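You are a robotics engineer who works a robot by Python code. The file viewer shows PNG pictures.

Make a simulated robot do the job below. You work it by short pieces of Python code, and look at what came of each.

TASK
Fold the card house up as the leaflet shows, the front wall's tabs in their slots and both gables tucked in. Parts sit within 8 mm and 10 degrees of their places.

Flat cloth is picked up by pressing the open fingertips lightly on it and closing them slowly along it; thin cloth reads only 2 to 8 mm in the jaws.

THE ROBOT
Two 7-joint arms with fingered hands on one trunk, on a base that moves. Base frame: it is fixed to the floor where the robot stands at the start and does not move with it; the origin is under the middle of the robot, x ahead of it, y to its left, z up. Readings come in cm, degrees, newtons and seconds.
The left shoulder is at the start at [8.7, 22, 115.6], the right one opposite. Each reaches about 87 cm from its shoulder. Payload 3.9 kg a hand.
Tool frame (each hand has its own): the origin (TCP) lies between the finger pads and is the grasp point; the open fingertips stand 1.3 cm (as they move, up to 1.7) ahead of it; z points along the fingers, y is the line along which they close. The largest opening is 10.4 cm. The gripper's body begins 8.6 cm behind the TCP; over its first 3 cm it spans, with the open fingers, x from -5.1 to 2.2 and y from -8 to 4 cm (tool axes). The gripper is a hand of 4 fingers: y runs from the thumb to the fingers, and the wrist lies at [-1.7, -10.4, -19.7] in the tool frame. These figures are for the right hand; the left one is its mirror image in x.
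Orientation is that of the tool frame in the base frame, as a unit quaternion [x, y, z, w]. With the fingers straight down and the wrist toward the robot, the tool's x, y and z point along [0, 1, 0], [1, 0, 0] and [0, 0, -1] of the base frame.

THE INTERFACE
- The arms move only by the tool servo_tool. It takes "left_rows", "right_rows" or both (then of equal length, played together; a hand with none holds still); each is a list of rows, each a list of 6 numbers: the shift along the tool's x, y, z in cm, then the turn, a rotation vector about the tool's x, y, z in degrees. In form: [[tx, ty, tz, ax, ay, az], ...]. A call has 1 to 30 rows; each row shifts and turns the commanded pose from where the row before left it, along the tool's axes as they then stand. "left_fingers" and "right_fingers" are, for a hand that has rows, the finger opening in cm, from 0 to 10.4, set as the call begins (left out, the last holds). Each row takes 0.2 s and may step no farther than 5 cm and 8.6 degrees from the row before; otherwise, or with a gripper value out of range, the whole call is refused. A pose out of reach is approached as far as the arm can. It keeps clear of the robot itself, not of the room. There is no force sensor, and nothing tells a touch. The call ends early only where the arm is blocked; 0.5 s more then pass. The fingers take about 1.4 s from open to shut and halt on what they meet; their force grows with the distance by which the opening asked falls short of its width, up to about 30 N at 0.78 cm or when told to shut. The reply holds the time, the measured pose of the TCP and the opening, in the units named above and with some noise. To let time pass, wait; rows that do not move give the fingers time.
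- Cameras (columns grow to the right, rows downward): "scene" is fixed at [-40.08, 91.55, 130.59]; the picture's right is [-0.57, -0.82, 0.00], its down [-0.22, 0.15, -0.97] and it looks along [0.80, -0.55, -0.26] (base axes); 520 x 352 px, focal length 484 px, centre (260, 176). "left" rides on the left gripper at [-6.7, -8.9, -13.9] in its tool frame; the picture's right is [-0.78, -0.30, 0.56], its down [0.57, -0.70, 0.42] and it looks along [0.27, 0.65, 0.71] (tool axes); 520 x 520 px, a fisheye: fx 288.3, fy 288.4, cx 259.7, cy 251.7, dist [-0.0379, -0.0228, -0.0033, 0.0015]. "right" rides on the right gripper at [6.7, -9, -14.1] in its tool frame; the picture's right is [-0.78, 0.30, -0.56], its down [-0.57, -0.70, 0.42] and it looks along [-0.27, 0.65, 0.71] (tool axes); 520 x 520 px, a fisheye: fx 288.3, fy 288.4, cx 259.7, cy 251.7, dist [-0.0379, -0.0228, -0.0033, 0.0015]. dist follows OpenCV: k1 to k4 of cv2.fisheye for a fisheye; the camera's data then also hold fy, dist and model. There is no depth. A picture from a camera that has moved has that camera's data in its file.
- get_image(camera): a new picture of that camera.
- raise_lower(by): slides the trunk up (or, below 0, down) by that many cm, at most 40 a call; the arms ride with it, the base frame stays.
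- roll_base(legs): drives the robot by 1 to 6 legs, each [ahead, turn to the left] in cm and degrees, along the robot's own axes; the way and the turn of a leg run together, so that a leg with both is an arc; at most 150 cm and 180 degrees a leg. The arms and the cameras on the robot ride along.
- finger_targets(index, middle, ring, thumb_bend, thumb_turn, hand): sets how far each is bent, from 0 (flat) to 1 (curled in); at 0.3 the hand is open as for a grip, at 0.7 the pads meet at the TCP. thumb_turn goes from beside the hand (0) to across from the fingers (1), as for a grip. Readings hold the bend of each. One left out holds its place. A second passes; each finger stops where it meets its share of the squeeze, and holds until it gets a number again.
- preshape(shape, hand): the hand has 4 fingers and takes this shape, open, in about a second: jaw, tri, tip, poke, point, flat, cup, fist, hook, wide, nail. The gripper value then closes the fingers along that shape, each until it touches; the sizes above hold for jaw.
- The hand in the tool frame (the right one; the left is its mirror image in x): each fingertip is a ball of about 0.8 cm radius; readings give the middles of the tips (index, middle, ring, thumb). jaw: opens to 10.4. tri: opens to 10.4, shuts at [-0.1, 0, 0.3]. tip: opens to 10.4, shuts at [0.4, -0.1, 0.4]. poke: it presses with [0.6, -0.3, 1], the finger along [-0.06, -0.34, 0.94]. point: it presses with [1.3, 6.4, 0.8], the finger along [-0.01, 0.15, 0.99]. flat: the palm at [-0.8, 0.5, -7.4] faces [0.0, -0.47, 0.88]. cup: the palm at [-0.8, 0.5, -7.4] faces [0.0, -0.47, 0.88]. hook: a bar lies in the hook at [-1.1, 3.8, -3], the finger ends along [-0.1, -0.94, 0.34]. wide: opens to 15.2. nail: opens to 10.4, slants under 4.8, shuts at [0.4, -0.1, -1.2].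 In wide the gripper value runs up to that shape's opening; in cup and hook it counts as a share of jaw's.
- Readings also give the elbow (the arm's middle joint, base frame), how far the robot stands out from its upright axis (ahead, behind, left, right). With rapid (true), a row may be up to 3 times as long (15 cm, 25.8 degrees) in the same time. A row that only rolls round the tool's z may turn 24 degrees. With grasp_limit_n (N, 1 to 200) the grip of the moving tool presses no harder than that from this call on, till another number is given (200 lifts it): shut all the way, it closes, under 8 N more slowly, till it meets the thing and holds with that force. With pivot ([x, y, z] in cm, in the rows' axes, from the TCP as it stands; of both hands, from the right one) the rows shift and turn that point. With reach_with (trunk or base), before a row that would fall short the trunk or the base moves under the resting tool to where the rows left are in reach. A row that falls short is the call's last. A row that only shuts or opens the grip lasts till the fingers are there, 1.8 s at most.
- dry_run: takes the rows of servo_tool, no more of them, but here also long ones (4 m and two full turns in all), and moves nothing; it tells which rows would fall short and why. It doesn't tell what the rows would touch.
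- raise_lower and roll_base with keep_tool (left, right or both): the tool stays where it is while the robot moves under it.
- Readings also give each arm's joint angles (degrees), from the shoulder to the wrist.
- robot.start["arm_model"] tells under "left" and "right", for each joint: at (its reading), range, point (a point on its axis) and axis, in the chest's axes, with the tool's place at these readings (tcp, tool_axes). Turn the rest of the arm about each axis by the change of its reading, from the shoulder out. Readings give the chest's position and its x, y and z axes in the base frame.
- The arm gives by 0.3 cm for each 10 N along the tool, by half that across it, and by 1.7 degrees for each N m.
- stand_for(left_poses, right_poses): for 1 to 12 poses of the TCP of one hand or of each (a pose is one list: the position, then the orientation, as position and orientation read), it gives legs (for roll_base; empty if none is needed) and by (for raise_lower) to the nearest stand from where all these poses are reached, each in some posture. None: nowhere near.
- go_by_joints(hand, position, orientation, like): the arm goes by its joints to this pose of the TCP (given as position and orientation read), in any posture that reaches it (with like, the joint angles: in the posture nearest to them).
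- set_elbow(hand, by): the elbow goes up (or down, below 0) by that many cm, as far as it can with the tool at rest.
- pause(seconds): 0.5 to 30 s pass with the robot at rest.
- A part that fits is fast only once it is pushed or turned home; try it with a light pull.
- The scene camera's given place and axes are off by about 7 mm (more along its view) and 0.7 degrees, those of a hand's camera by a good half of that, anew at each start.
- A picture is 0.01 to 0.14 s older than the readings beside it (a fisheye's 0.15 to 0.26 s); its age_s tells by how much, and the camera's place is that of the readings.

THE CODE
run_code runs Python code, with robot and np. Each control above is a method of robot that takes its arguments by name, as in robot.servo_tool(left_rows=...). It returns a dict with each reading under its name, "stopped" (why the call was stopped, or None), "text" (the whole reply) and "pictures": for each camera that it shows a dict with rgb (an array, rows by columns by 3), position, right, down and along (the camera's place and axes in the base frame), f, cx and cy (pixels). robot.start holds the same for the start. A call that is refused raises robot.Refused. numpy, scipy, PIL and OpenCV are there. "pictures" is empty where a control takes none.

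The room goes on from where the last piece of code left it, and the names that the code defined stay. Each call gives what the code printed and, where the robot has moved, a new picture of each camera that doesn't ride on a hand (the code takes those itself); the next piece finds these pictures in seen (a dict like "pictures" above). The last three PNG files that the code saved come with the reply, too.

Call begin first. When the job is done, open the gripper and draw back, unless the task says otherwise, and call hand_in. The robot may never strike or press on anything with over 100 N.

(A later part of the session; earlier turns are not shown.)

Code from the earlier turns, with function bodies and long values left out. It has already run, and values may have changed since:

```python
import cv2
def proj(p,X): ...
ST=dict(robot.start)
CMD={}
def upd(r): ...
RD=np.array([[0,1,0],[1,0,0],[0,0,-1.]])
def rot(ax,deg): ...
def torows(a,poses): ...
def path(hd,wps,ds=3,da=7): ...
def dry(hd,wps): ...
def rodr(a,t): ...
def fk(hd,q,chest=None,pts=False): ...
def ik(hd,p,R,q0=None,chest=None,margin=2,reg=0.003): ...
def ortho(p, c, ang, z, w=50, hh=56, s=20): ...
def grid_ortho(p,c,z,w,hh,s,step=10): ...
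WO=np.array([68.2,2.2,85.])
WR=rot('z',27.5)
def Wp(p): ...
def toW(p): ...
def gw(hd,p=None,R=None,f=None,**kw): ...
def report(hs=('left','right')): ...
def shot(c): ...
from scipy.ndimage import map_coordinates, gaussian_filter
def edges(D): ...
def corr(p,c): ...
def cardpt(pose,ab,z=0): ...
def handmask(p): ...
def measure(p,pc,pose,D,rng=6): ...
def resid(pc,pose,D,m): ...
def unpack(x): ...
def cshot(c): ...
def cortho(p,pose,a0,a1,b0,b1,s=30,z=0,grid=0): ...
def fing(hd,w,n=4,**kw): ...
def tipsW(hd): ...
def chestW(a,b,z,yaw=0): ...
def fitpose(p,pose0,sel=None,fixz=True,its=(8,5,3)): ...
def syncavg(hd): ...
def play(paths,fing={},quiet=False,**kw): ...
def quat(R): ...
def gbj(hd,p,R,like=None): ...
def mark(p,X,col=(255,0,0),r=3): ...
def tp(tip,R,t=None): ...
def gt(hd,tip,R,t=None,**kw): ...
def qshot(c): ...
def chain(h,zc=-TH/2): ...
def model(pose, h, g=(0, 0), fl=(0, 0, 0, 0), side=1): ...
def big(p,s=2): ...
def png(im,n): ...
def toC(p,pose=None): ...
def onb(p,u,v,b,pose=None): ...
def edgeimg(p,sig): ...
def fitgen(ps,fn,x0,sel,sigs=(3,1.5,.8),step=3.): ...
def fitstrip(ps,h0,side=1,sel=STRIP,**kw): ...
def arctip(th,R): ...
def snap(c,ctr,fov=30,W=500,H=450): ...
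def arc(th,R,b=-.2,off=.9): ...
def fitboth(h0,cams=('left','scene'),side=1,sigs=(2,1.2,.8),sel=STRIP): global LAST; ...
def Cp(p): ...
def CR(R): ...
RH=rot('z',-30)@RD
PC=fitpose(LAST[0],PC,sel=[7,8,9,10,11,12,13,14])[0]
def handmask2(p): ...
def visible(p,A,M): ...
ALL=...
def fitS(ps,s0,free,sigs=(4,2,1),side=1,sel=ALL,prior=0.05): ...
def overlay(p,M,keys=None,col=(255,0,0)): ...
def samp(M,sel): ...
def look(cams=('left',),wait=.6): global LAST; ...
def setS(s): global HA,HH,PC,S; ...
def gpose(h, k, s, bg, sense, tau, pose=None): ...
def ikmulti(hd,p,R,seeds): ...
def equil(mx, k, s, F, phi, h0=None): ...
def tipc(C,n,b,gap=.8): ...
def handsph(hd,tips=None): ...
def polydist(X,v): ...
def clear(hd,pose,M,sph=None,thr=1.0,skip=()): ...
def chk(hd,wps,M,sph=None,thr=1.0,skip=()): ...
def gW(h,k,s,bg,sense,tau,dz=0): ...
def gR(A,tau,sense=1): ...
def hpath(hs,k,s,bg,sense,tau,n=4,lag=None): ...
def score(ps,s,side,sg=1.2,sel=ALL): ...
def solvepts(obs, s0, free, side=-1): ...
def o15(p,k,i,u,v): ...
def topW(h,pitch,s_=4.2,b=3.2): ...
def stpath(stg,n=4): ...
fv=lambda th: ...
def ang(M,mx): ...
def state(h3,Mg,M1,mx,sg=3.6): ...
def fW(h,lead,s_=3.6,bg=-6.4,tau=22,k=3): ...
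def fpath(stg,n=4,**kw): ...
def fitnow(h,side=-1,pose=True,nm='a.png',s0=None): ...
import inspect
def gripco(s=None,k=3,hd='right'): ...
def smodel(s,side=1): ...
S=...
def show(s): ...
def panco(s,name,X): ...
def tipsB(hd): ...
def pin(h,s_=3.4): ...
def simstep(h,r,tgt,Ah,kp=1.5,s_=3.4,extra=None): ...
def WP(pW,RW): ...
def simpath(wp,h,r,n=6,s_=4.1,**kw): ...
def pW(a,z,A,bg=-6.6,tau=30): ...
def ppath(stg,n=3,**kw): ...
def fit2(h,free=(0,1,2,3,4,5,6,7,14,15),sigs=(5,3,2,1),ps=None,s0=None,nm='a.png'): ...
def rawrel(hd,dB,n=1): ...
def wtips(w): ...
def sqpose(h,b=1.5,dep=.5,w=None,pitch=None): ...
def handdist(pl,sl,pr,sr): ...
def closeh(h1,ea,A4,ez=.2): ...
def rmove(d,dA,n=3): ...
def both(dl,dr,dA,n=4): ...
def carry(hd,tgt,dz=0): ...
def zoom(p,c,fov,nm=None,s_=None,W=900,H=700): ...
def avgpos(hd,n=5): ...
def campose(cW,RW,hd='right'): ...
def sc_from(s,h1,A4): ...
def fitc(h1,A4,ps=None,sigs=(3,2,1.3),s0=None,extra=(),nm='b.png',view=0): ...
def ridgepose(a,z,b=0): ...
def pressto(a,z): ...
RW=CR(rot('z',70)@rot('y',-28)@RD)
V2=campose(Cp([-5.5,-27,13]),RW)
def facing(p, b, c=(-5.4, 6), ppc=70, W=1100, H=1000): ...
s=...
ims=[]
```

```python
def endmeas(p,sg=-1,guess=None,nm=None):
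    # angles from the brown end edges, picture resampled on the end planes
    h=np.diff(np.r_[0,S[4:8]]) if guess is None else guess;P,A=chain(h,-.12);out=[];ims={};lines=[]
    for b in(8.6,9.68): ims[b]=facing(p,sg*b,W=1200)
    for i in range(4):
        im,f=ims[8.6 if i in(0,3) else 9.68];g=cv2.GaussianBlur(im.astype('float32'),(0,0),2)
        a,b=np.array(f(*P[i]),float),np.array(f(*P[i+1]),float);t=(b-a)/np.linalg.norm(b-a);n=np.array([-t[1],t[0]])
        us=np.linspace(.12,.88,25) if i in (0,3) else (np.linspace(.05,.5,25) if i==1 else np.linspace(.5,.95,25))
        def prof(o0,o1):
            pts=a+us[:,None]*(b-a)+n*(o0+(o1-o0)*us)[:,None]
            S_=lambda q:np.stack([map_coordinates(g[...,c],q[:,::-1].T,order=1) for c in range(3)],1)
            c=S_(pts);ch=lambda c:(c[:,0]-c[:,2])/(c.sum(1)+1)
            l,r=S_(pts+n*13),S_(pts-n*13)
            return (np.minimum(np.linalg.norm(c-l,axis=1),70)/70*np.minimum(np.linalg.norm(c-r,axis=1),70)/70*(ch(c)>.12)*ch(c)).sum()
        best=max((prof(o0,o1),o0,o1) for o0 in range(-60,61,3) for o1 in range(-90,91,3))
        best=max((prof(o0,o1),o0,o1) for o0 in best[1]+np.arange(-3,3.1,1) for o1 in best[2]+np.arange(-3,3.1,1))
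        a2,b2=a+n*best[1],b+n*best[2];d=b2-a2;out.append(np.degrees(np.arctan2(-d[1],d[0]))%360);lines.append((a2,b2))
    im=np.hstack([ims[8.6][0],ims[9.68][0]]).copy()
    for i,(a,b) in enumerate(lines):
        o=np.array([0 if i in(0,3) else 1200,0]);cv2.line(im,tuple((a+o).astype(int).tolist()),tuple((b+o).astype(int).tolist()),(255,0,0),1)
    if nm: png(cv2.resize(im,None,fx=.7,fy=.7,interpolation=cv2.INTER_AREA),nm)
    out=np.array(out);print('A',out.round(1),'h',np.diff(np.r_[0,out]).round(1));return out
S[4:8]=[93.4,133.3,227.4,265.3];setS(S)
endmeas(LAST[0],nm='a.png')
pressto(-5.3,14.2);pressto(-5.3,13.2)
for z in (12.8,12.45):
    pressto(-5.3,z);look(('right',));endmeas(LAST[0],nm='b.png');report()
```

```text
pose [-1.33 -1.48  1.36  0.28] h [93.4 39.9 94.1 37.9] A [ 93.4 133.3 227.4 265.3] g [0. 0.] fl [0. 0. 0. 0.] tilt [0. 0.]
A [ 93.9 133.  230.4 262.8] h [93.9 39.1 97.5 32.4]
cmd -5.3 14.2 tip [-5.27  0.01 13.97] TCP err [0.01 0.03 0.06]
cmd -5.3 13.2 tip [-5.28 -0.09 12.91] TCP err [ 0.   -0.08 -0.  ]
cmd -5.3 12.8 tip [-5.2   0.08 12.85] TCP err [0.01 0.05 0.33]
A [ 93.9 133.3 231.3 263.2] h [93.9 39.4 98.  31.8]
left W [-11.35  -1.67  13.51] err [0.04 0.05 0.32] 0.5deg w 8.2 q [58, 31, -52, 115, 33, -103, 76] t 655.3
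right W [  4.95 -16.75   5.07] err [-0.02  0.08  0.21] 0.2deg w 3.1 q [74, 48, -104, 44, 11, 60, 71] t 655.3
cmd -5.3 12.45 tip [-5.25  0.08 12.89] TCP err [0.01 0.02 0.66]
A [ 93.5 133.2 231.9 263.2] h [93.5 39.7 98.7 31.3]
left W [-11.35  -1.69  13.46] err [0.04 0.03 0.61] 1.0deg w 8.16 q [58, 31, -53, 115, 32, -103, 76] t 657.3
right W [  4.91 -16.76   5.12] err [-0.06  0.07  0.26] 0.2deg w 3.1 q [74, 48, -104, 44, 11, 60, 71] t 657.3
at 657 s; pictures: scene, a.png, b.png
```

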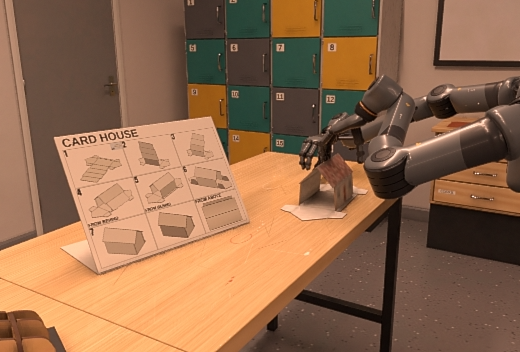

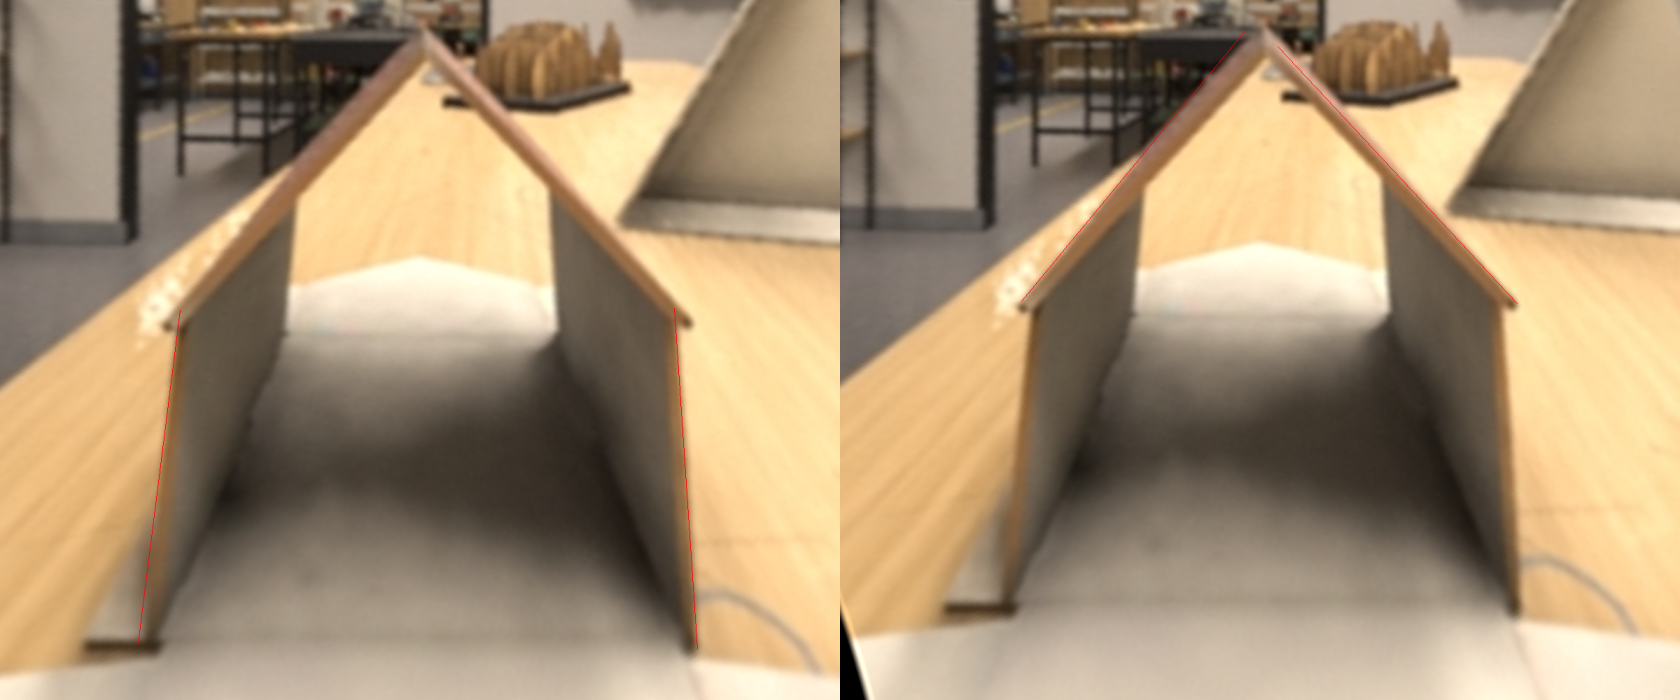

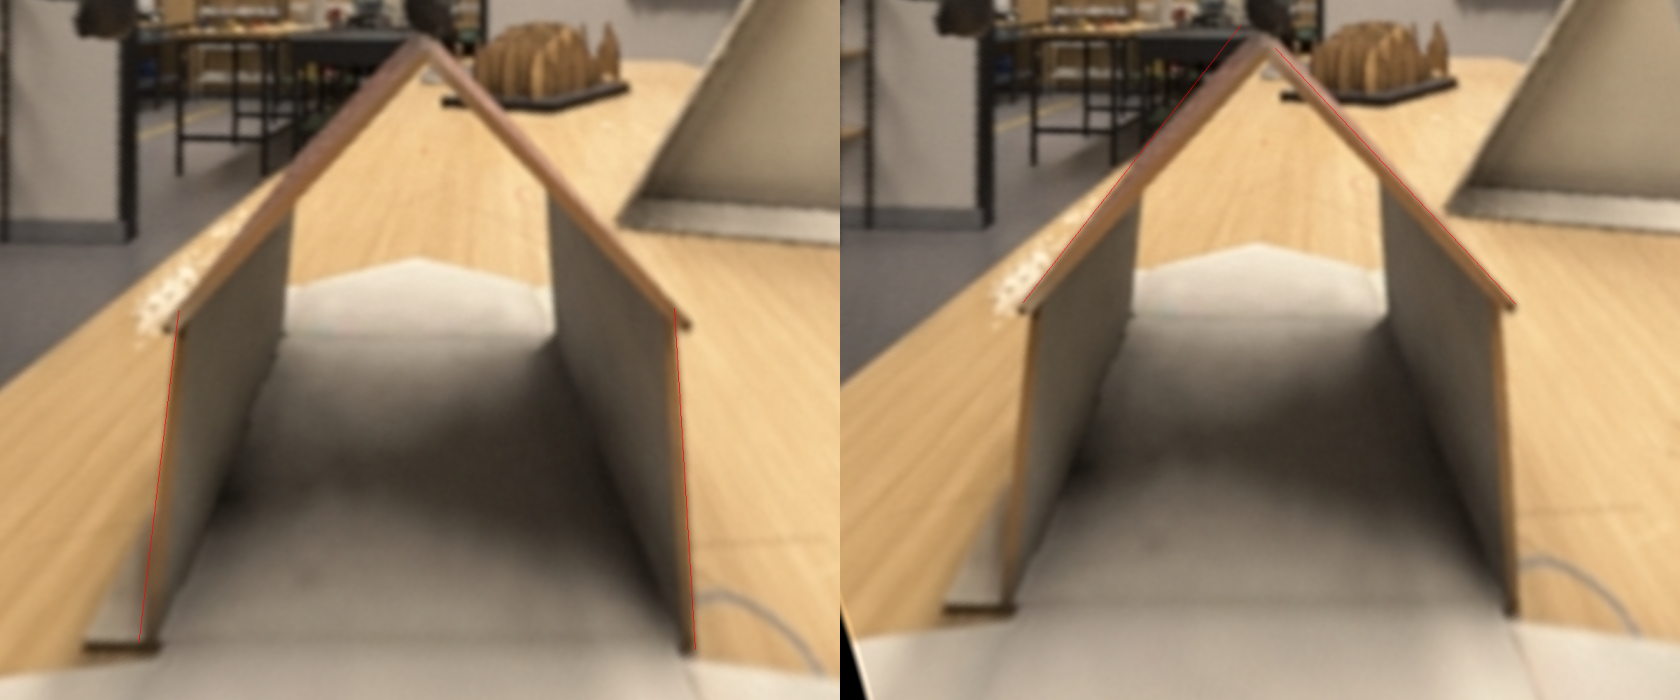

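```python
def endview(nm='b.png',p=None,sg=-1,refit=True,b=9.1):
    p=LAST[0] if p is None else p
    if refit:
        s=fitS([p],S,[0,1,2],sigs=(4,2,1),side=1,sel={k:v for k,v in ALL.items() if k.startswith(('gable','flap','floor'))});setS(s)
    im,f=facing(p,sg*8.6,W=1200);P,A=chain([90,50,80,50],-.12)
    for i in(0,3): cv2.line(im,f(*P[i]),f(*P[i+1]),(255,0,0),1)
    im2,f=facing(p,sg*9.68,W=1200)
    for i in(1,2): cv2.line(im2,f(*P[i]),f(*P[i+1]),(255,0,0),1)
    im[:430]=im2[:430];png(im,nm)
pressto(-4.9,12.3);pressto(-4.5,12.0)
look(('right',));endview();report()
```

```text
cmd -4.9 12.3 tip [-4.72  0.09 12.36] TCP err [0.19 0.04 0.32]
cmd -4.5 12.0 tip [-4.4  -0.02 12.07] TCP err [0.08 0.02 0.3 ]
pose [-1.41 -1.47  1.52  0.28] h [93.4 39.9 94.1 37.9] A [ 93.4 133.3 227.4 265.3] g [0. 0.] fl [0. 0. 0. 0.] tilt [0. 0.]
left W [-10.52  -1.68  12.7 ] err [0.06 0.02 0.31] 0.7deg w 8.25 q [58, 31, -53, 114, 32, -102, 75] t 660.6
right W [  4.86 -16.72   4.99] err [-0.11  0.11  0.13] 0.2deg w 3.1 q [74, 48, -104, 44, 11, 60, 71] t 660.6
at 661 s; pictures: scene, b.png
```

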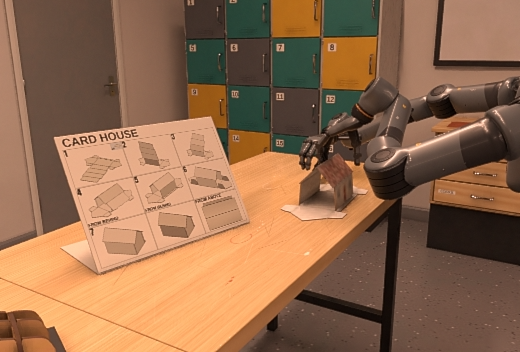

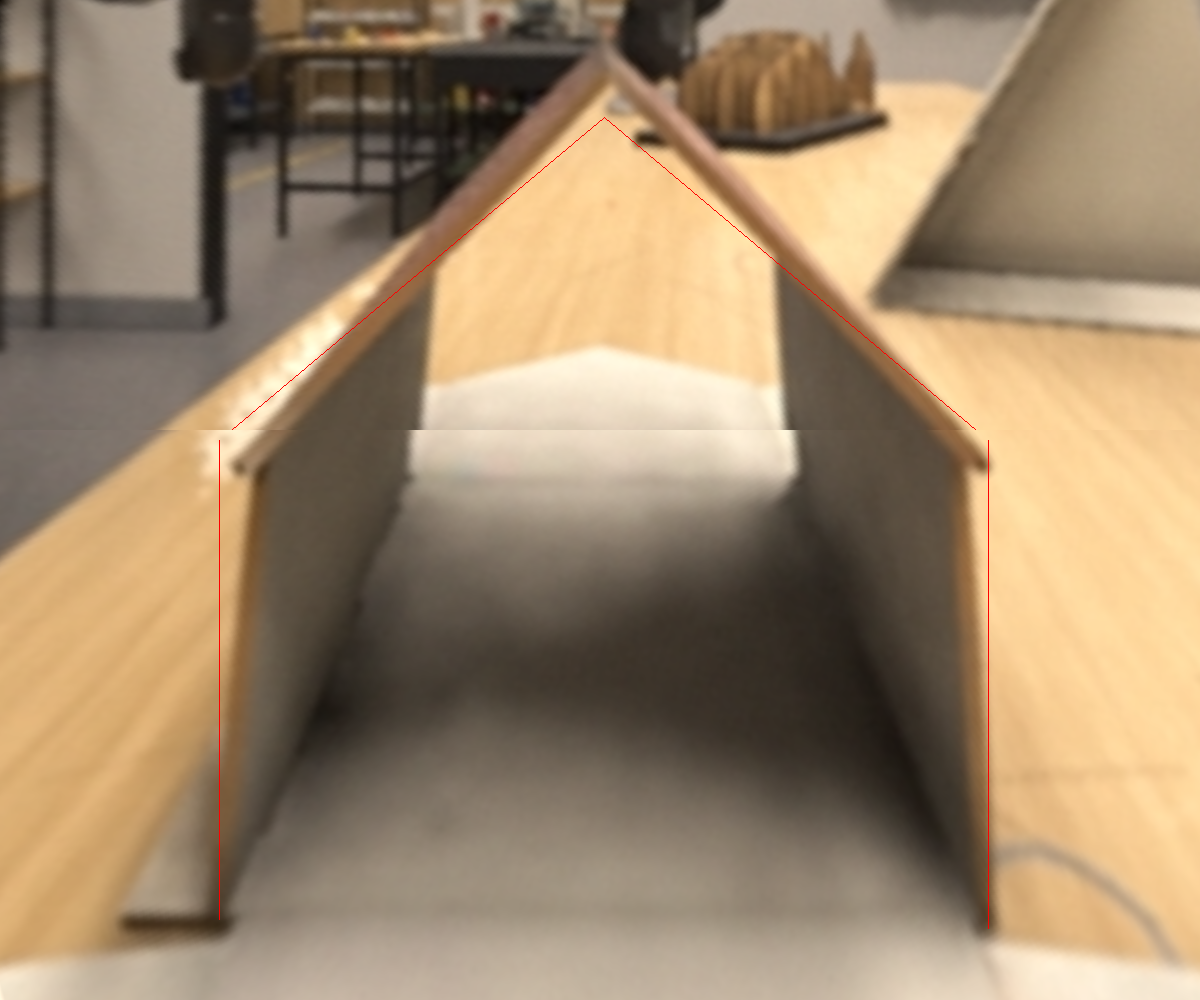

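```python
pressto(-4.3,15)
wps=[WP(Cp([-9,3,18]),CR(RD)),WP(Cp([-6,15,17]),CR(RD)),WP(Cp([-5.8,17,9]),CR(RH))]
chk('left',wps,smodel(S,0),thr=1.2);play({'left':path('left',wps)});fing('left',3.5,4)
gw('left',Cp([-5.8,15.3,3.2]),CR(RH))
g=pW(-10.62,3.1,265.3);pre=(g[0]+WR@CR(np.eye(3))@np.array([0,-7,1.5]),g[1]);pre2=(pre[0]+WR@np.array([0,-5,3]),g[1])
mid=(V2[0]+WR@np.array([-2,-7,3]),V2[1])
chk('right',[mid,pre2,pre,g],smodel(S,0),thr=1.0)
play({'right':path('right',[mid,pre2,pre])})
look(('left','right'));s=fit2([93.4,39.9,94.1,37.9],sigs=(2,1.5,1),free=(0,1,2))
```

```text
cmd -4.3 15 tip [-4.27  0.13 14.76] TCP err [0.02 0.17 0.01]
clear {} ikerr 0.0 [ 36.  55. -31. 118.  54. -74.  26.]
left W [-7.62 15.49  8.93] err [ 0.04  0.12 -0.07] 0.4deg w 8.24 q [36, 56, -31, 118, 54, -73, 26] t 666.4
left W [-7.51 13.68  3.19] err [ 0.1   0.02 -0.01] 0.1deg w 3.48 q [33, 52, -38, 115, 46, -68, 27] t 669.4
clear {'ring-gableR': 0.8, 'middletip-floor': 0.9} ikerr 0.0 [ 40.  74. -70. 117.  37.  -4. 105.]
right W [-11.86 -15.5    4.79] err [-0.22  0.14  0.03] 0.4deg w 3.1 q [58, 86, -92, 116, 43, 10, 106] t 673.5
pose [-1.72 -1.51  1.52  0.28] h [93.4 39.9 94.1 37.9] A [ 93.4 133.3 227.4 265.3] g [0. 0.] fl [0. 0. 0. 0.] tilt [0. 0.]
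at 674 s; pictures: scene, a.png
```

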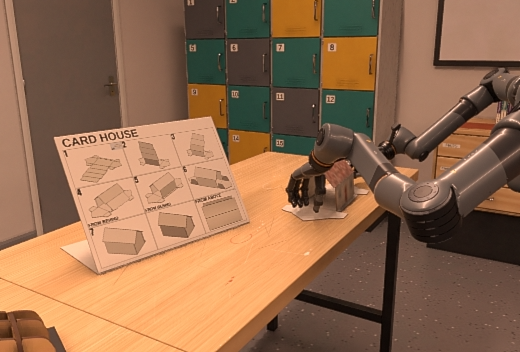

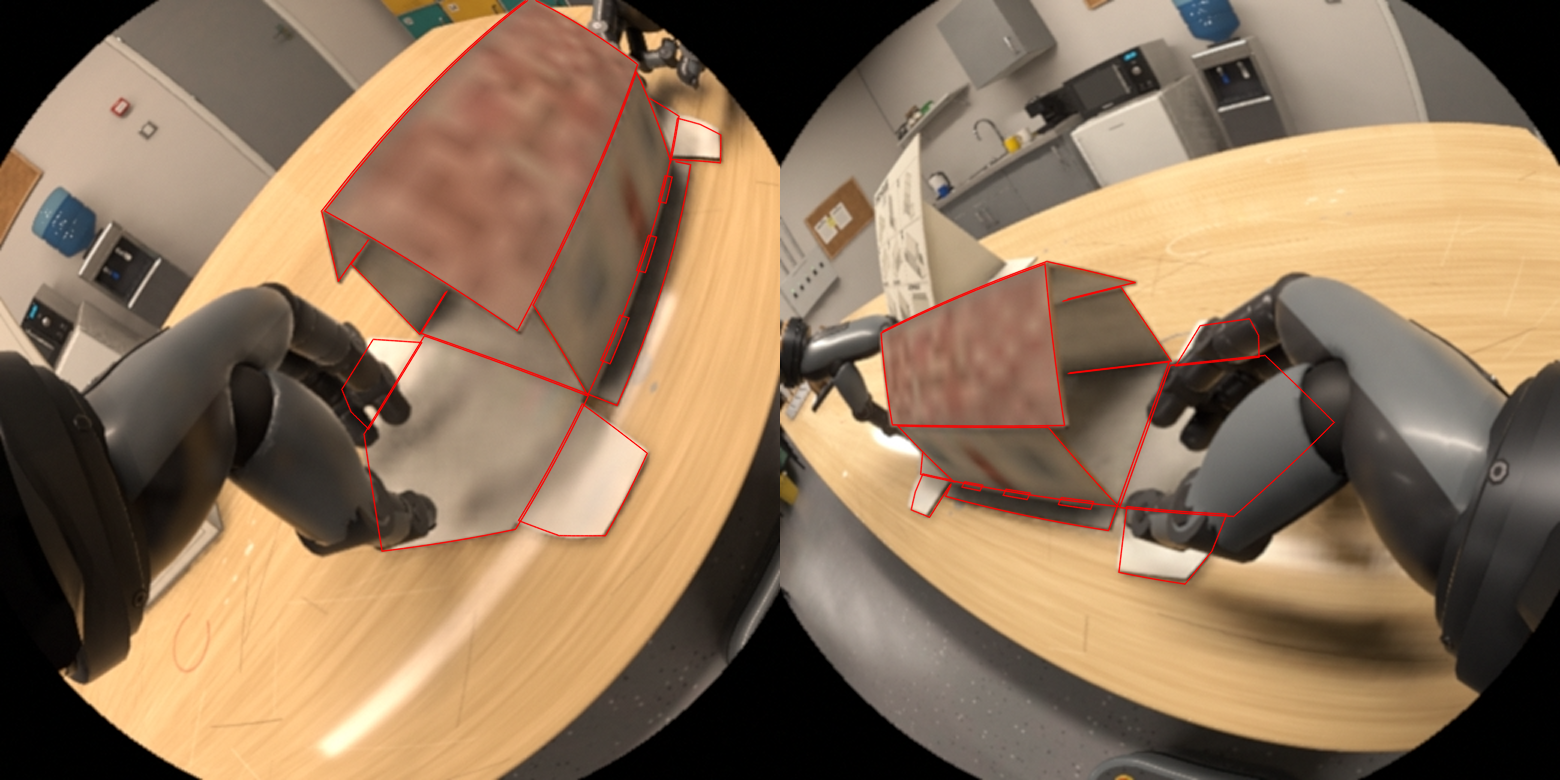

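```python
setS(s)
print(ST['right_elbow']);upd(robot.set_elbow(hand='right',by=-12));print(ST['right_elbow'],ST['right_joint angles']);report()
g=pW(-10.62,3.1,265.3)
play({'right':path('right',[g],ds=1.5)})
gw('left',Cp([-5.8,15.3,2.2]),CR(RH),ds=1);gw('left',Cp([-5.8,15.3,1.0]),CR(RH),ds=.4)
fing('right',0,6,grasp_limit_n=30)
look(('left','right'));B4=LAST;report()
for i in range(3): rmove([0,0,.25],0)
look(('left','right'));report()
s=fit2([93.4,39.9,94.1,37.9],sigs=(2,1.5,1),free=(0,1,2,3,4,5,6,7,8,14,15));print(pin(np.diff(np.r_[0,s[4:8]]),4.3))
png(np.vstack([np.hstack([zoom(L[0],[-10.9,4,.6],30,W=800,H=550),zoom(L[1],[-10.9,0,.6],40,W=800,H=550)]) for L in (B4,LAST)]),'b.png')
```

```text
pose [-1.72 -1.51  1.52  0.28] h [93.4 39.9 94.1 37.9] A [ 93.4 133.3 227.4 265.3] g [0. 0.] fl [0. 0. 0. 0.] tilt [0. 0.]
[48.97, -63.44, 116.56]
[45.94, -64.51, 107.35] [23.3, 75.3, -48.8, 101.1, -35.1, 21.1, 172.2]
left W [-7.53 13.73  3.22] err [0.08 0.06 0.02] 0.1deg w 3.48 q [33, 52, -38, 115, 46, -67, 27] t 676.0
right W [-11.72 -15.57   4.84] err [-0.08  0.07  0.08] 0.4deg w 3.1 q [23, 75, -49, 101, -35, 21, 172] t 676.0
right W [-12.36  -8.67   3.28] err [-0.22  0.01  0.02] 0.2deg w 3.1 q [36, 72, -66, 105, -31, 8, 171] t 677.5
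left W [-7.85 13.53  2.2 ] err [ 0.07 -0.1   0.  ] 0.1deg w 3.48 q [32, 52, -38, 115, 45, -67, 28] t 678.3
left W [-7.87 13.55  1.59] err [ 0.05 -0.08  0.59] 0.3deg w 3.52 q [32, 52, -39, 115, 45, -66, 27] t 679.3
left W [-8.07 13.63  1.5 ] err [-0.15 -0.    0.5 ] 0.2deg w 3.21 q [32, 52, -39, 115, 45, -66, 27] t 682.8
right W [-12.32  -8.73   3.35] err [-0.18 -0.05  0.09] 0.3deg w 0.0 q [36, 72, -66, 105, -31, 8, 171] t 682.8
right W [-12.31  -8.69   3.73] err [-0.17 -0.01  0.22] 0.3deg w 0.0 q [37, 73, -67, 106, -27, 7, 168] t 683.5
right W [-12.38  -8.57   3.84] err [-0.24  0.1   0.08] 0.3deg w 0.0 q [38, 73, -68, 107, -27, 7, 168] t 684.2
right W [-12.31  -8.54   4.2 ] err [-0.17  0.13  0.19] 0.4deg w 0.0 q [38, 74, -68, 107, -27, 7, 168] t 684.7
left W [-7.81 13.68  1.56] err [0.11 0.06 0.56] 0.7deg w 3.4 q [31, 52, -39, 115, 44, -65, 27] t 685.3
right W [-12.31  -8.55   4.19] err [-0.17  0.13  0.18] 0.4deg w 0.0 q [38, 74, -68, 107, -27, 7, 168] t 685.3
pose [-1.84 -1.47  1.27  0.56] h [91.7 44.3 88.8 40.2] A [ 91.7 136.  224.8 265. ] g [3. 0.] fl [0. 0. 0. 0.] tilt [ 1.4 -2.3]
(array([-10.67,   2.77]), np.float64(265.0185536285925), array([-10.92,  -0.03]))
at 685 s; pictures: scene, a.png, b.png
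```

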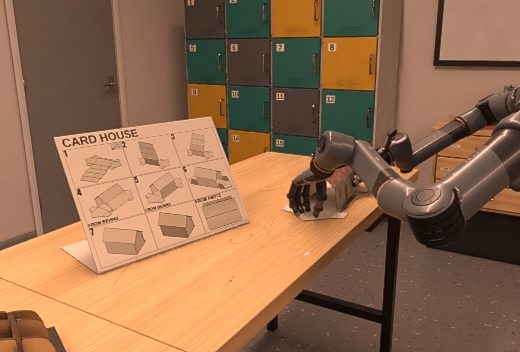

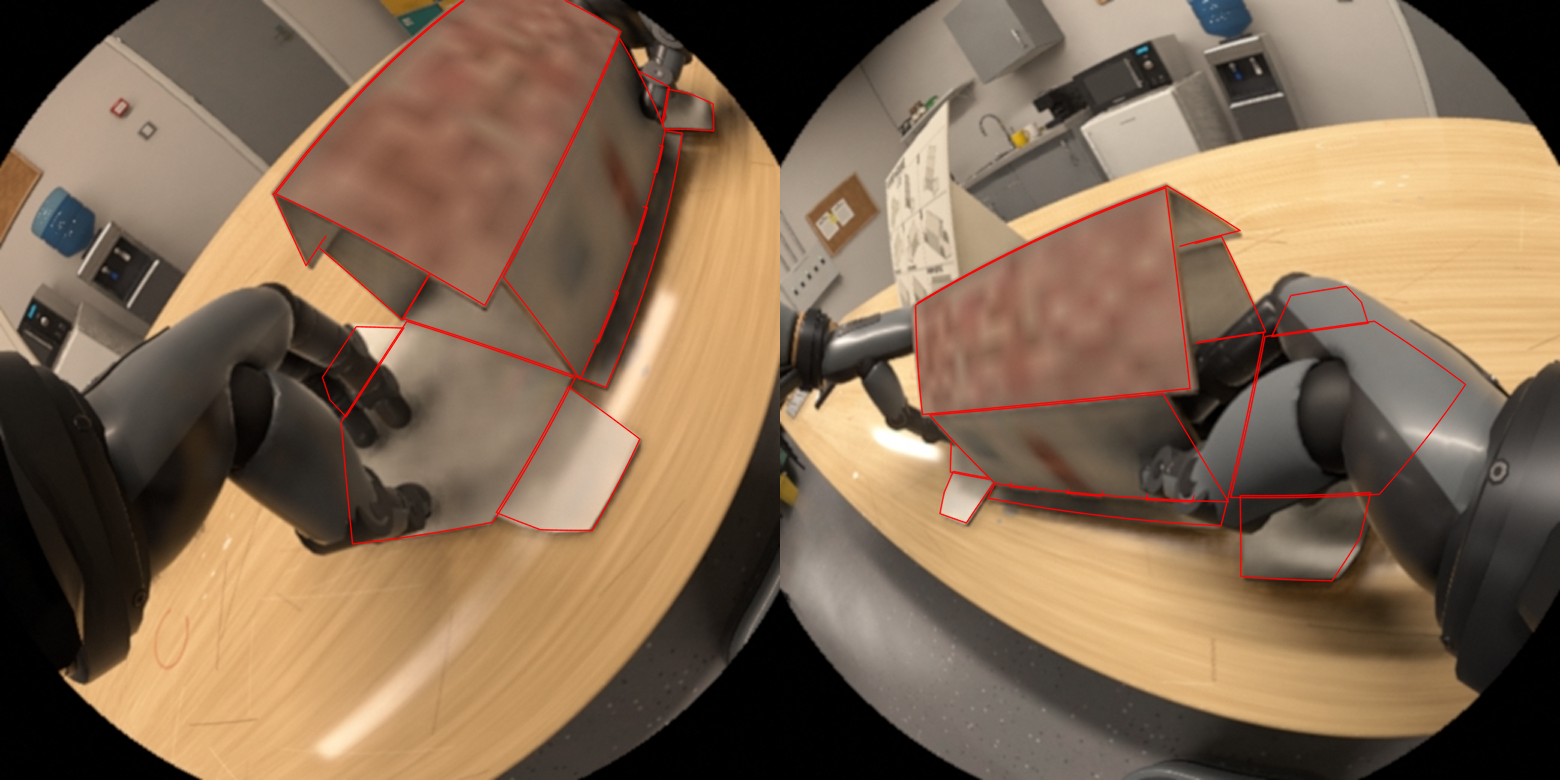

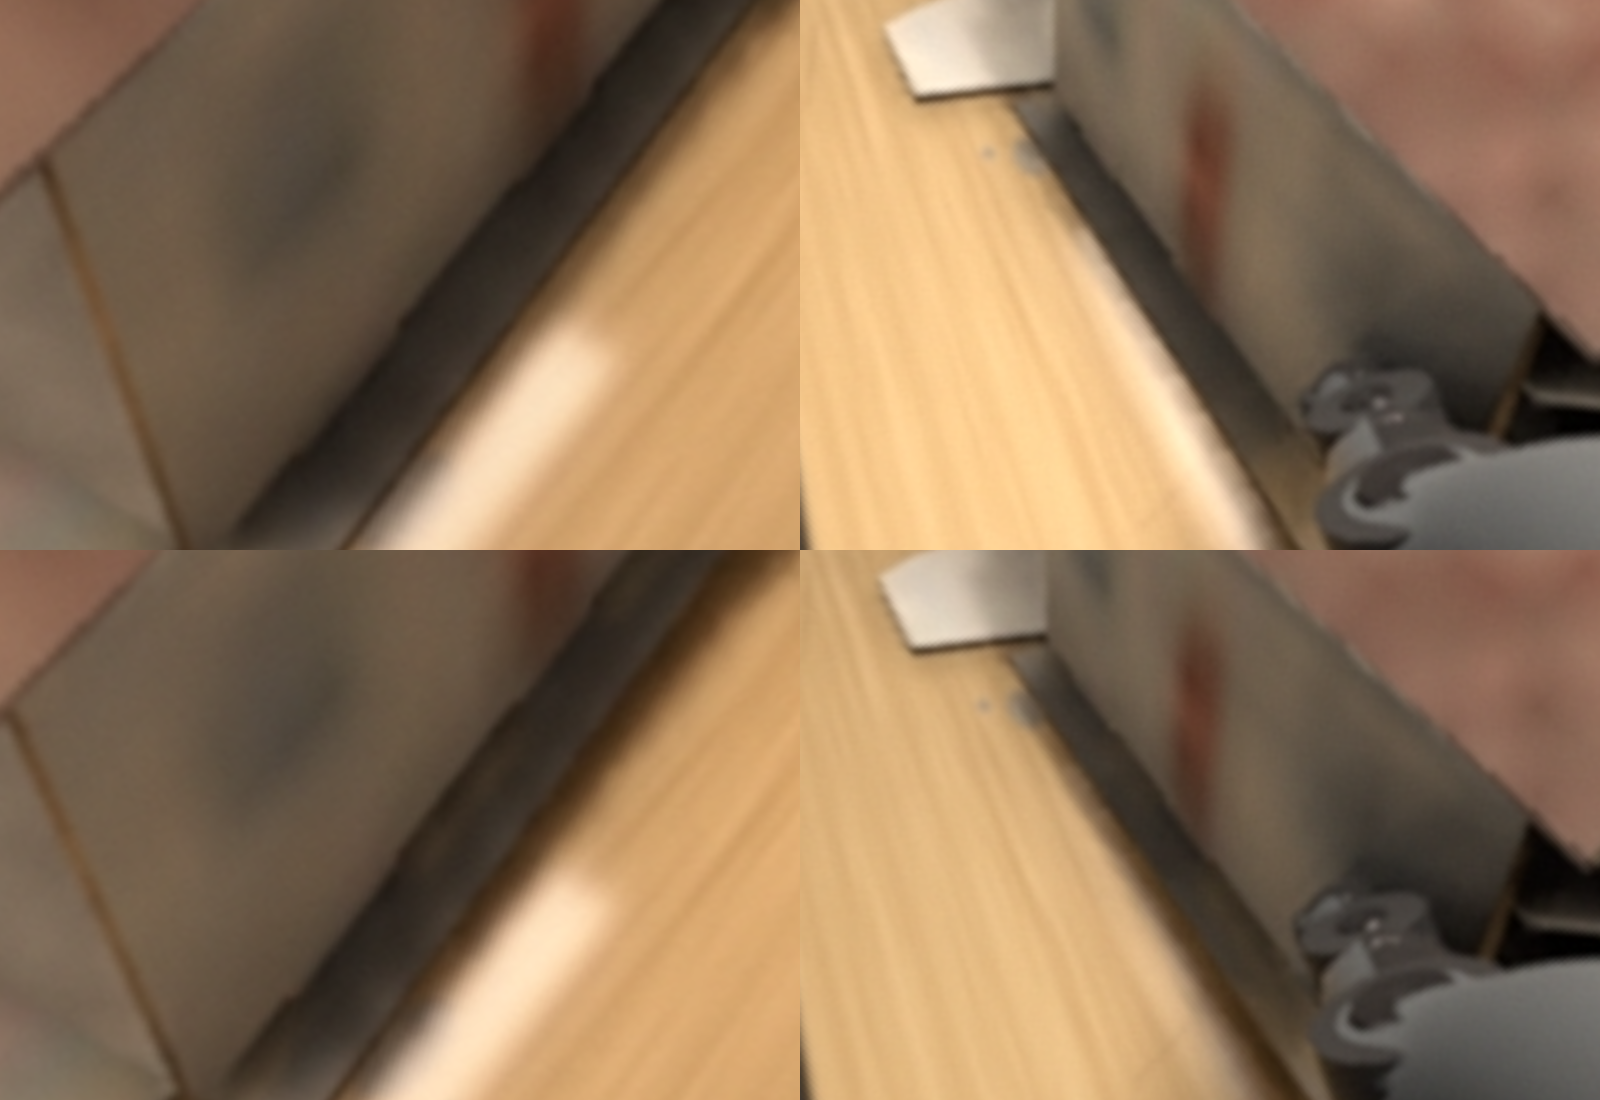

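```python
rmove([0,0,-.75],0)
fing('right',3.0,6)
p,R=CMD['right'];b1=(p+WR@np.array([0,-7,1.5]),R);b2=(p+WR@np.array([0,-13,9]),R)
print(dry('right',[b1,b2]))
play({'right':path('right',[b1],ds=1.5)});play({'right':path('right',[b2])})
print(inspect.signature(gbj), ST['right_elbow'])
q,e=ik('right',*b2,np.array([15,65,-40,119,45,-15,80.]));print(q.round(),e)
RW=CR(rot('z',70)@rot('y',-28)@RD);V2=campose(Cp([-5.5,-27,13]),RW);V2u=(V2[0]+WR@np.array([-3,-7,7]),V2[1])
for q0 in ([74,47,-104,43,12,60,71],[57,42,-27,49,103,-68,-64]):
    for ps in(V2u,V2): q,e=ik('right',*ps,np.array(q0,float));print(q.round(),round(e,2))
```

```text
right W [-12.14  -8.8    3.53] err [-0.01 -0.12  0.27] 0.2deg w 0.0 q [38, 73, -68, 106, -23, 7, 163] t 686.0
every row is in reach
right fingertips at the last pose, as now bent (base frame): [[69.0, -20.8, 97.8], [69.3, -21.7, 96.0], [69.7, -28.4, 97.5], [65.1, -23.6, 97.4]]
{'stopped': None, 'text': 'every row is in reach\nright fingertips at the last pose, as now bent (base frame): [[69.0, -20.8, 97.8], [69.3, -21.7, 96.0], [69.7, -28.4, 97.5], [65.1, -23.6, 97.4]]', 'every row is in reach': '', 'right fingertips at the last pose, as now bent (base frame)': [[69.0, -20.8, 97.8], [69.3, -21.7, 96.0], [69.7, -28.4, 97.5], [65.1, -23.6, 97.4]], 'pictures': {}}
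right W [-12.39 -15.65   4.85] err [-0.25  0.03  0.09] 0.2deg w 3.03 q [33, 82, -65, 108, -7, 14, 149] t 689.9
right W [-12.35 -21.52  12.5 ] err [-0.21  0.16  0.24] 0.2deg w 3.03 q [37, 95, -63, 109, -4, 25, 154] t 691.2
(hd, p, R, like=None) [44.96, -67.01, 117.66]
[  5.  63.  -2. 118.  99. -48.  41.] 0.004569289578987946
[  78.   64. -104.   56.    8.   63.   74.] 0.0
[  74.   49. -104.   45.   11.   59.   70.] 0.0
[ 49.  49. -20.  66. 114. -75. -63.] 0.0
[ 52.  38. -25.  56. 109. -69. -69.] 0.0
at 691 s; pictures: scene
```

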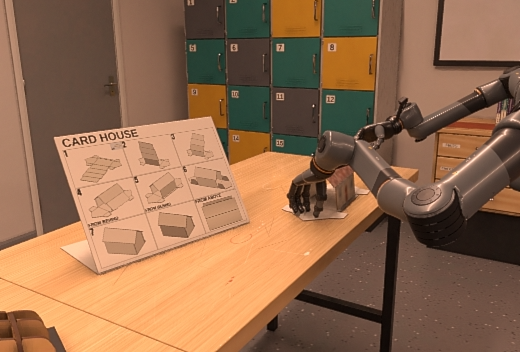

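```python
p,R=CMD['right'];far=(p+WR@np.array([-3,-14,12]),R)
play({'right':path('right',[far])})
RF=WR@rot('z',30)@rot('y',-10)@RD
q,e=ik('right',far[0],RF,np.array([25,60,-15,110,70,-85,20.]));print(q.round(),e)
r=gbj('right',far[0],RF,like=q.tolist());print(ST['right_joint angles']);report()
chk('right',[V2u,V2],smodel(S,0),thr=1.5)
```

```text
right W [-15.32 -35.73  24.35] err [-0.18 -0.06  0.09] 0.2deg w 3.03 q [36, 114, -59, 98, 5, 52, 156] t 693.3
[ 16.  59.  23. 121.  80. -90.  -1.] 0.0015822761681747906
Traceback (most recent call last):
  File "code152", line 5, in <module>
    r=gbj('right',far[0],RF,like=q.tolist());print(ST['right_joint angles']);report()
  File "code31", line 5, in gbj
    r=upd(robot.go_by_joints(hand=hd,position=[float(v) for v in Wp(p)],orientation=quat(WR@R),**kw))
          ~~~~~~~~~~~~~~~~~~^^^^^^^^^^^^^^^^^^^^^^^^^^^^^^^^^^^^^^^^^^^^^^^^^^^^^^^^^^^^^^^^^^^^^^^^
Refused: it found no way there; nothing moved
at 693 s; pictures: scene
```

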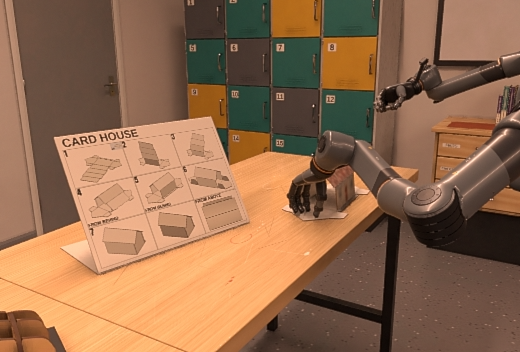

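```python
r=gbj('right',toW(far[0]),WR.T@RF,like=q.tolist());print(ST['right_joint angles']);report()
chk('right',[V2u,V2],smodel(S,0),thr=1.5)
```

```text
right W [-15.19 -35.77  24.28] err [-0.05 -0.09  0.02] 0.3deg w 3.01 q [-6, 88, 27, 120, 100, -62, -2] t 696.7
[-6.4, 87.9, 27.3, 120.2, 100.5, -62.0, -1.9]
left W [-7.83 13.51  1.55] err [ 0.1  -0.12  0.55] 0.7deg w 3.47 q [31, 52, -39, 114, 44, -65, 27] t 696.7
right W [-15.19 -35.77  24.28] err [-0.05 -0.09  0.02] 0.3deg w 3.01 q [-6, 88, 27, 120, 100, -62, -2] t 696.7
clear {} ikerr 0.0 [ 51.  35. -20.  55. 104. -71. -69.]
at 697 s; pictures: scene
```

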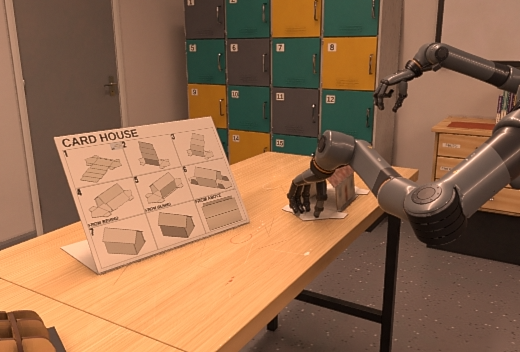

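```python
play({'right':path('right',[V2u,V2])})
look(('right',));endview()
def sideR(hd,tau,roll=0):
    sg=-1 if hd=='left' else 1;zz=np.array([0,sg*np.cos(np.radians(tau)),-np.sin(np.radians(tau))]);y=np.array([1.,0,0]);return rot('y',roll)@np.c_[np.cross(y,zz),y,zz]
TRI=np.array(ST['right_fingertips']);print(TRI)
def tritips(w,hd='left'):
    T=wtips(max(w,6)).copy()
    if w<6: T[:,1]*= (w+1.7)/7.7
    T[2]=[2.98,-.6,-5.39]
    if hd=='right': T[:,0]*=-1
    return T
for tau,b,z in[(28,6.8,4.0),(28,7.5,4.3),(22,6.8,4.4)]:
    ps=WP(Cp([-5.25,b,z]),CR(sideR('left',tau)));q,e=ik('left',*ps,np.array([13,55,-38,119,38,-24,83.]));print(tau,b,z,q.round(),round(e,2))
    for w in(3,4.5,6):
        print('  ',w,clear('left',ps,smodel(S,0),handsph('left',tritips(w)),thr=.7))
```

```text
right W [  4.41 -17.02   4.87] err [-0.05 -0.02  0.01] 0.2deg w 3.01 q [52, 37, -23, 56, 107, -70, -69] t 699.6
pose [-1.93 -1.48  1.27  0.28] h [93.4 39.9 94.1 37.9] A [ 93.4 133.3 227.4 265.3] g [0. 0.] fl [0. 0. 0. 0.] tilt [0. 0.]
[[ 0.92  2.19  0.43]
 [-1.15  2.35  0.37]
 [-2.97 -0.74 -5.34]
 [ 0.05 -2.3   0.31]]
28 6.8 4.0 [ 23.  54. -44. 112.  50. -19.  78.] 0.0
   3 {'index-back': 0.2, 'middle-back': 0.5, 'index-roof1': -0.2, 'thumb-roof2': 0.1, 'thumb-front': -0.5}
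   4.5 {'index-back': -0.3, 'middle-back': -0.0, 'index-roof1': -0.6, 'thumb-roof2': 0.2, 'thumb-front': -1.1}
   6 {'index-back': -0.7, 'indextip-back': 0.5, 'middle-back': -0.6, 'middletip-back': 0.6, 'index-roof1': -0.8, 'thumb-roof2': 0.2, 'thumb-front': -0.7, 'thumbtip-front': 0.3}
28 7.5 4.3 [ 24.  56. -44. 112.  51. -19.  77.] 0.0
   3 {'index-back': 0.4, 'index-roof1': -0.2, 'thumb-roof2': 0.1, 'thumb-front': -0.3}
   4.5 {'index-back': -0.2, 'middle-back': 0.1, 'index-roof1': -0.3, 'thumb-roof2': 0.1, 'thumb-front': -0.4}
   6 {'index-back': -0.6, 'indextip-back': 0.5, 'middle-back': -0.2, 'middletip-back': 0.5, 'index-roof1': -0.6, 'thumb-roof2': 0.2, 'thumb-front': -0.2, 'thumbtip-front': 0.2}
22 6.8 4.4 [ 24.  56. -47. 111.  53. -11.  79.] 0.0
   3 {'index-back': 0.2, 'middle-back': 0.5, 'index-roof1': -0.2, 'thumb-roof2': 0.2, 'thumb-front': -0.5}
   4.5 {'index-back': -0.2, 'middle-back': -0.0, 'index-roof1': -0.6, 'thumb-roof2': 0.1, 'thumb-front': -1.0}
   6 {'index-back': -0.7, 'indextip-back': 0.5, 'middle-back': -0.6, 'middletip-back': 0.5, 'index-roof1': -0.7, 'thumb-roof2': 0.2, 'thumb-front': -0.6, 'thumbtip-front': 0.2}
at 700 s; pictures: scene, b.png
```

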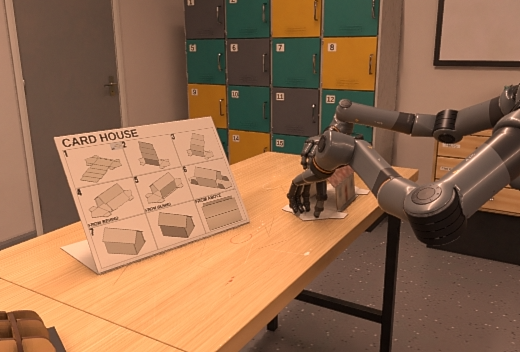

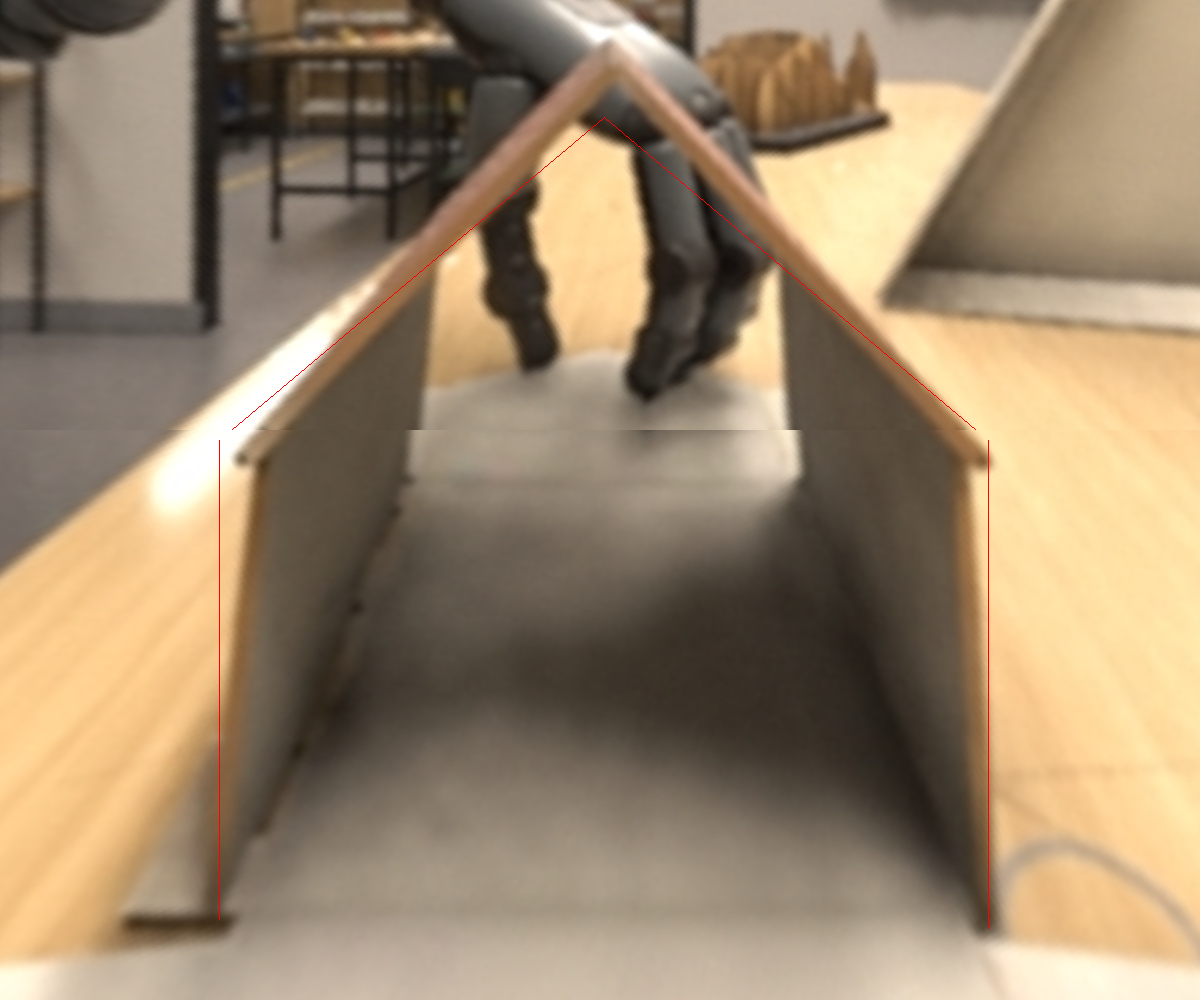

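```python
gw('left',Cp([-5.8,15.5,4]),CR(RH),ds=.7);gw('left',Cp([-5.8,17,9]),CR(RH))
upd(robot.preshape(shape='tri',hand='left'));fing('left',1.0,6)
RS=CR(sideR('left',25));ins=WP(Cp([-4.95,7.2,3.5]),RS);pre=WP(Cp([-4.95,14,5]),RS);pre2=WP(Cp([-5.5,16,9]),CR(sideR('left',45)))
chk('left',[pre2,pre,ins],smodel(S,0),thr=1.0)
for w in(2,3,4,5,6): print(w,clear('left',ins,smodel(S,0),handsph('left',tritips(w)),thr=.5))
```

```text
left W [-8.01 13.88  3.95] err [ 0.07 -0.01 -0.05] 0.2deg w 3.35 q [32, 53, -37, 117, 47, -68, 28] t 701.7
left W [-8.08 15.32  9.03] err [ 0.03 -0.06  0.03] 0.2deg w 3.35 q [35, 56, -32, 119, 54, -72, 27] t 702.6
clear {'index-roof1': 0.7, 'thumb-front': 0.7, 'index-back': 0.9, 'ring-gableL': 0.8} ikerr 0.0 [ 10.  29. -19. 110.  59. -41.  47.]
2 {'index-back': 0.4, 'index-roof1': 0.4, 'thumb-front': 0.3}
3 {'index-back': 0.1, 'middle-back': 0.4, 'index-roof1': 0.2, 'thumb-front': -0.1}
4 {'index-back': -0.3, 'middle-back': -0.0, 'index-roof1': 0.1, 'thumb-front': -0.4}
5 {'index-back': -0.6, 'middle-back': -0.4, 'index-roof1': 0.0, 'thumb-front': -0.6}
6 {'index-back': -0.9, 'indextip-back': 0.2, 'middle-back': -0.6, 'middletip-back': 0.3, 'index-roof1': 0.1, 'thumb-front': -0.6}
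at 706 s; pictures: scene
```

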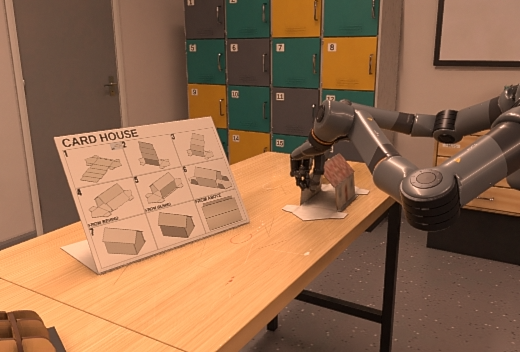

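```python
play({'left':path('left',[pre2,pre])});play({'left':path('left',[ins],ds=1.2)})
fing('left',3.0,4)
look(('right','left'));endview();print(ST['left_fingertips'],ST['left_bend']);png(big(LAST[1],1.6)['rgb'],'a.png')
```

```text
left W [-7.28 12.45  5.1 ] err [-0.09  0.05  0.1 ] 0.5deg w 1.08 q [8, 38, -12, 111, 74, -42, 40] t 709.0
left W [-7.01  5.66  3.6 ] err [0.03 0.06 0.1 ] 0.2deg w 1.08 q [11, 31, -20, 110, 60, -40, 48] t 710.5
pose [-1.89 -1.62  1.18  0.28] h [93.4 39.9 94.1 37.9] A [ 93.4 133.3 227.4 265.3] g [0. 0.] fl [0. 0. 0. 0.] tilt [0. 0.]
[[-0.9, 2.23, 0.43], [1.12, 2.32, 0.41], [3.01, -0.65, -5.38], [0.12, -2.41, 0.26]] [0.59, 0.58, 0.95, 0.59, 1.0]
at 712 s; pictures: scene, b.png, a.png
```

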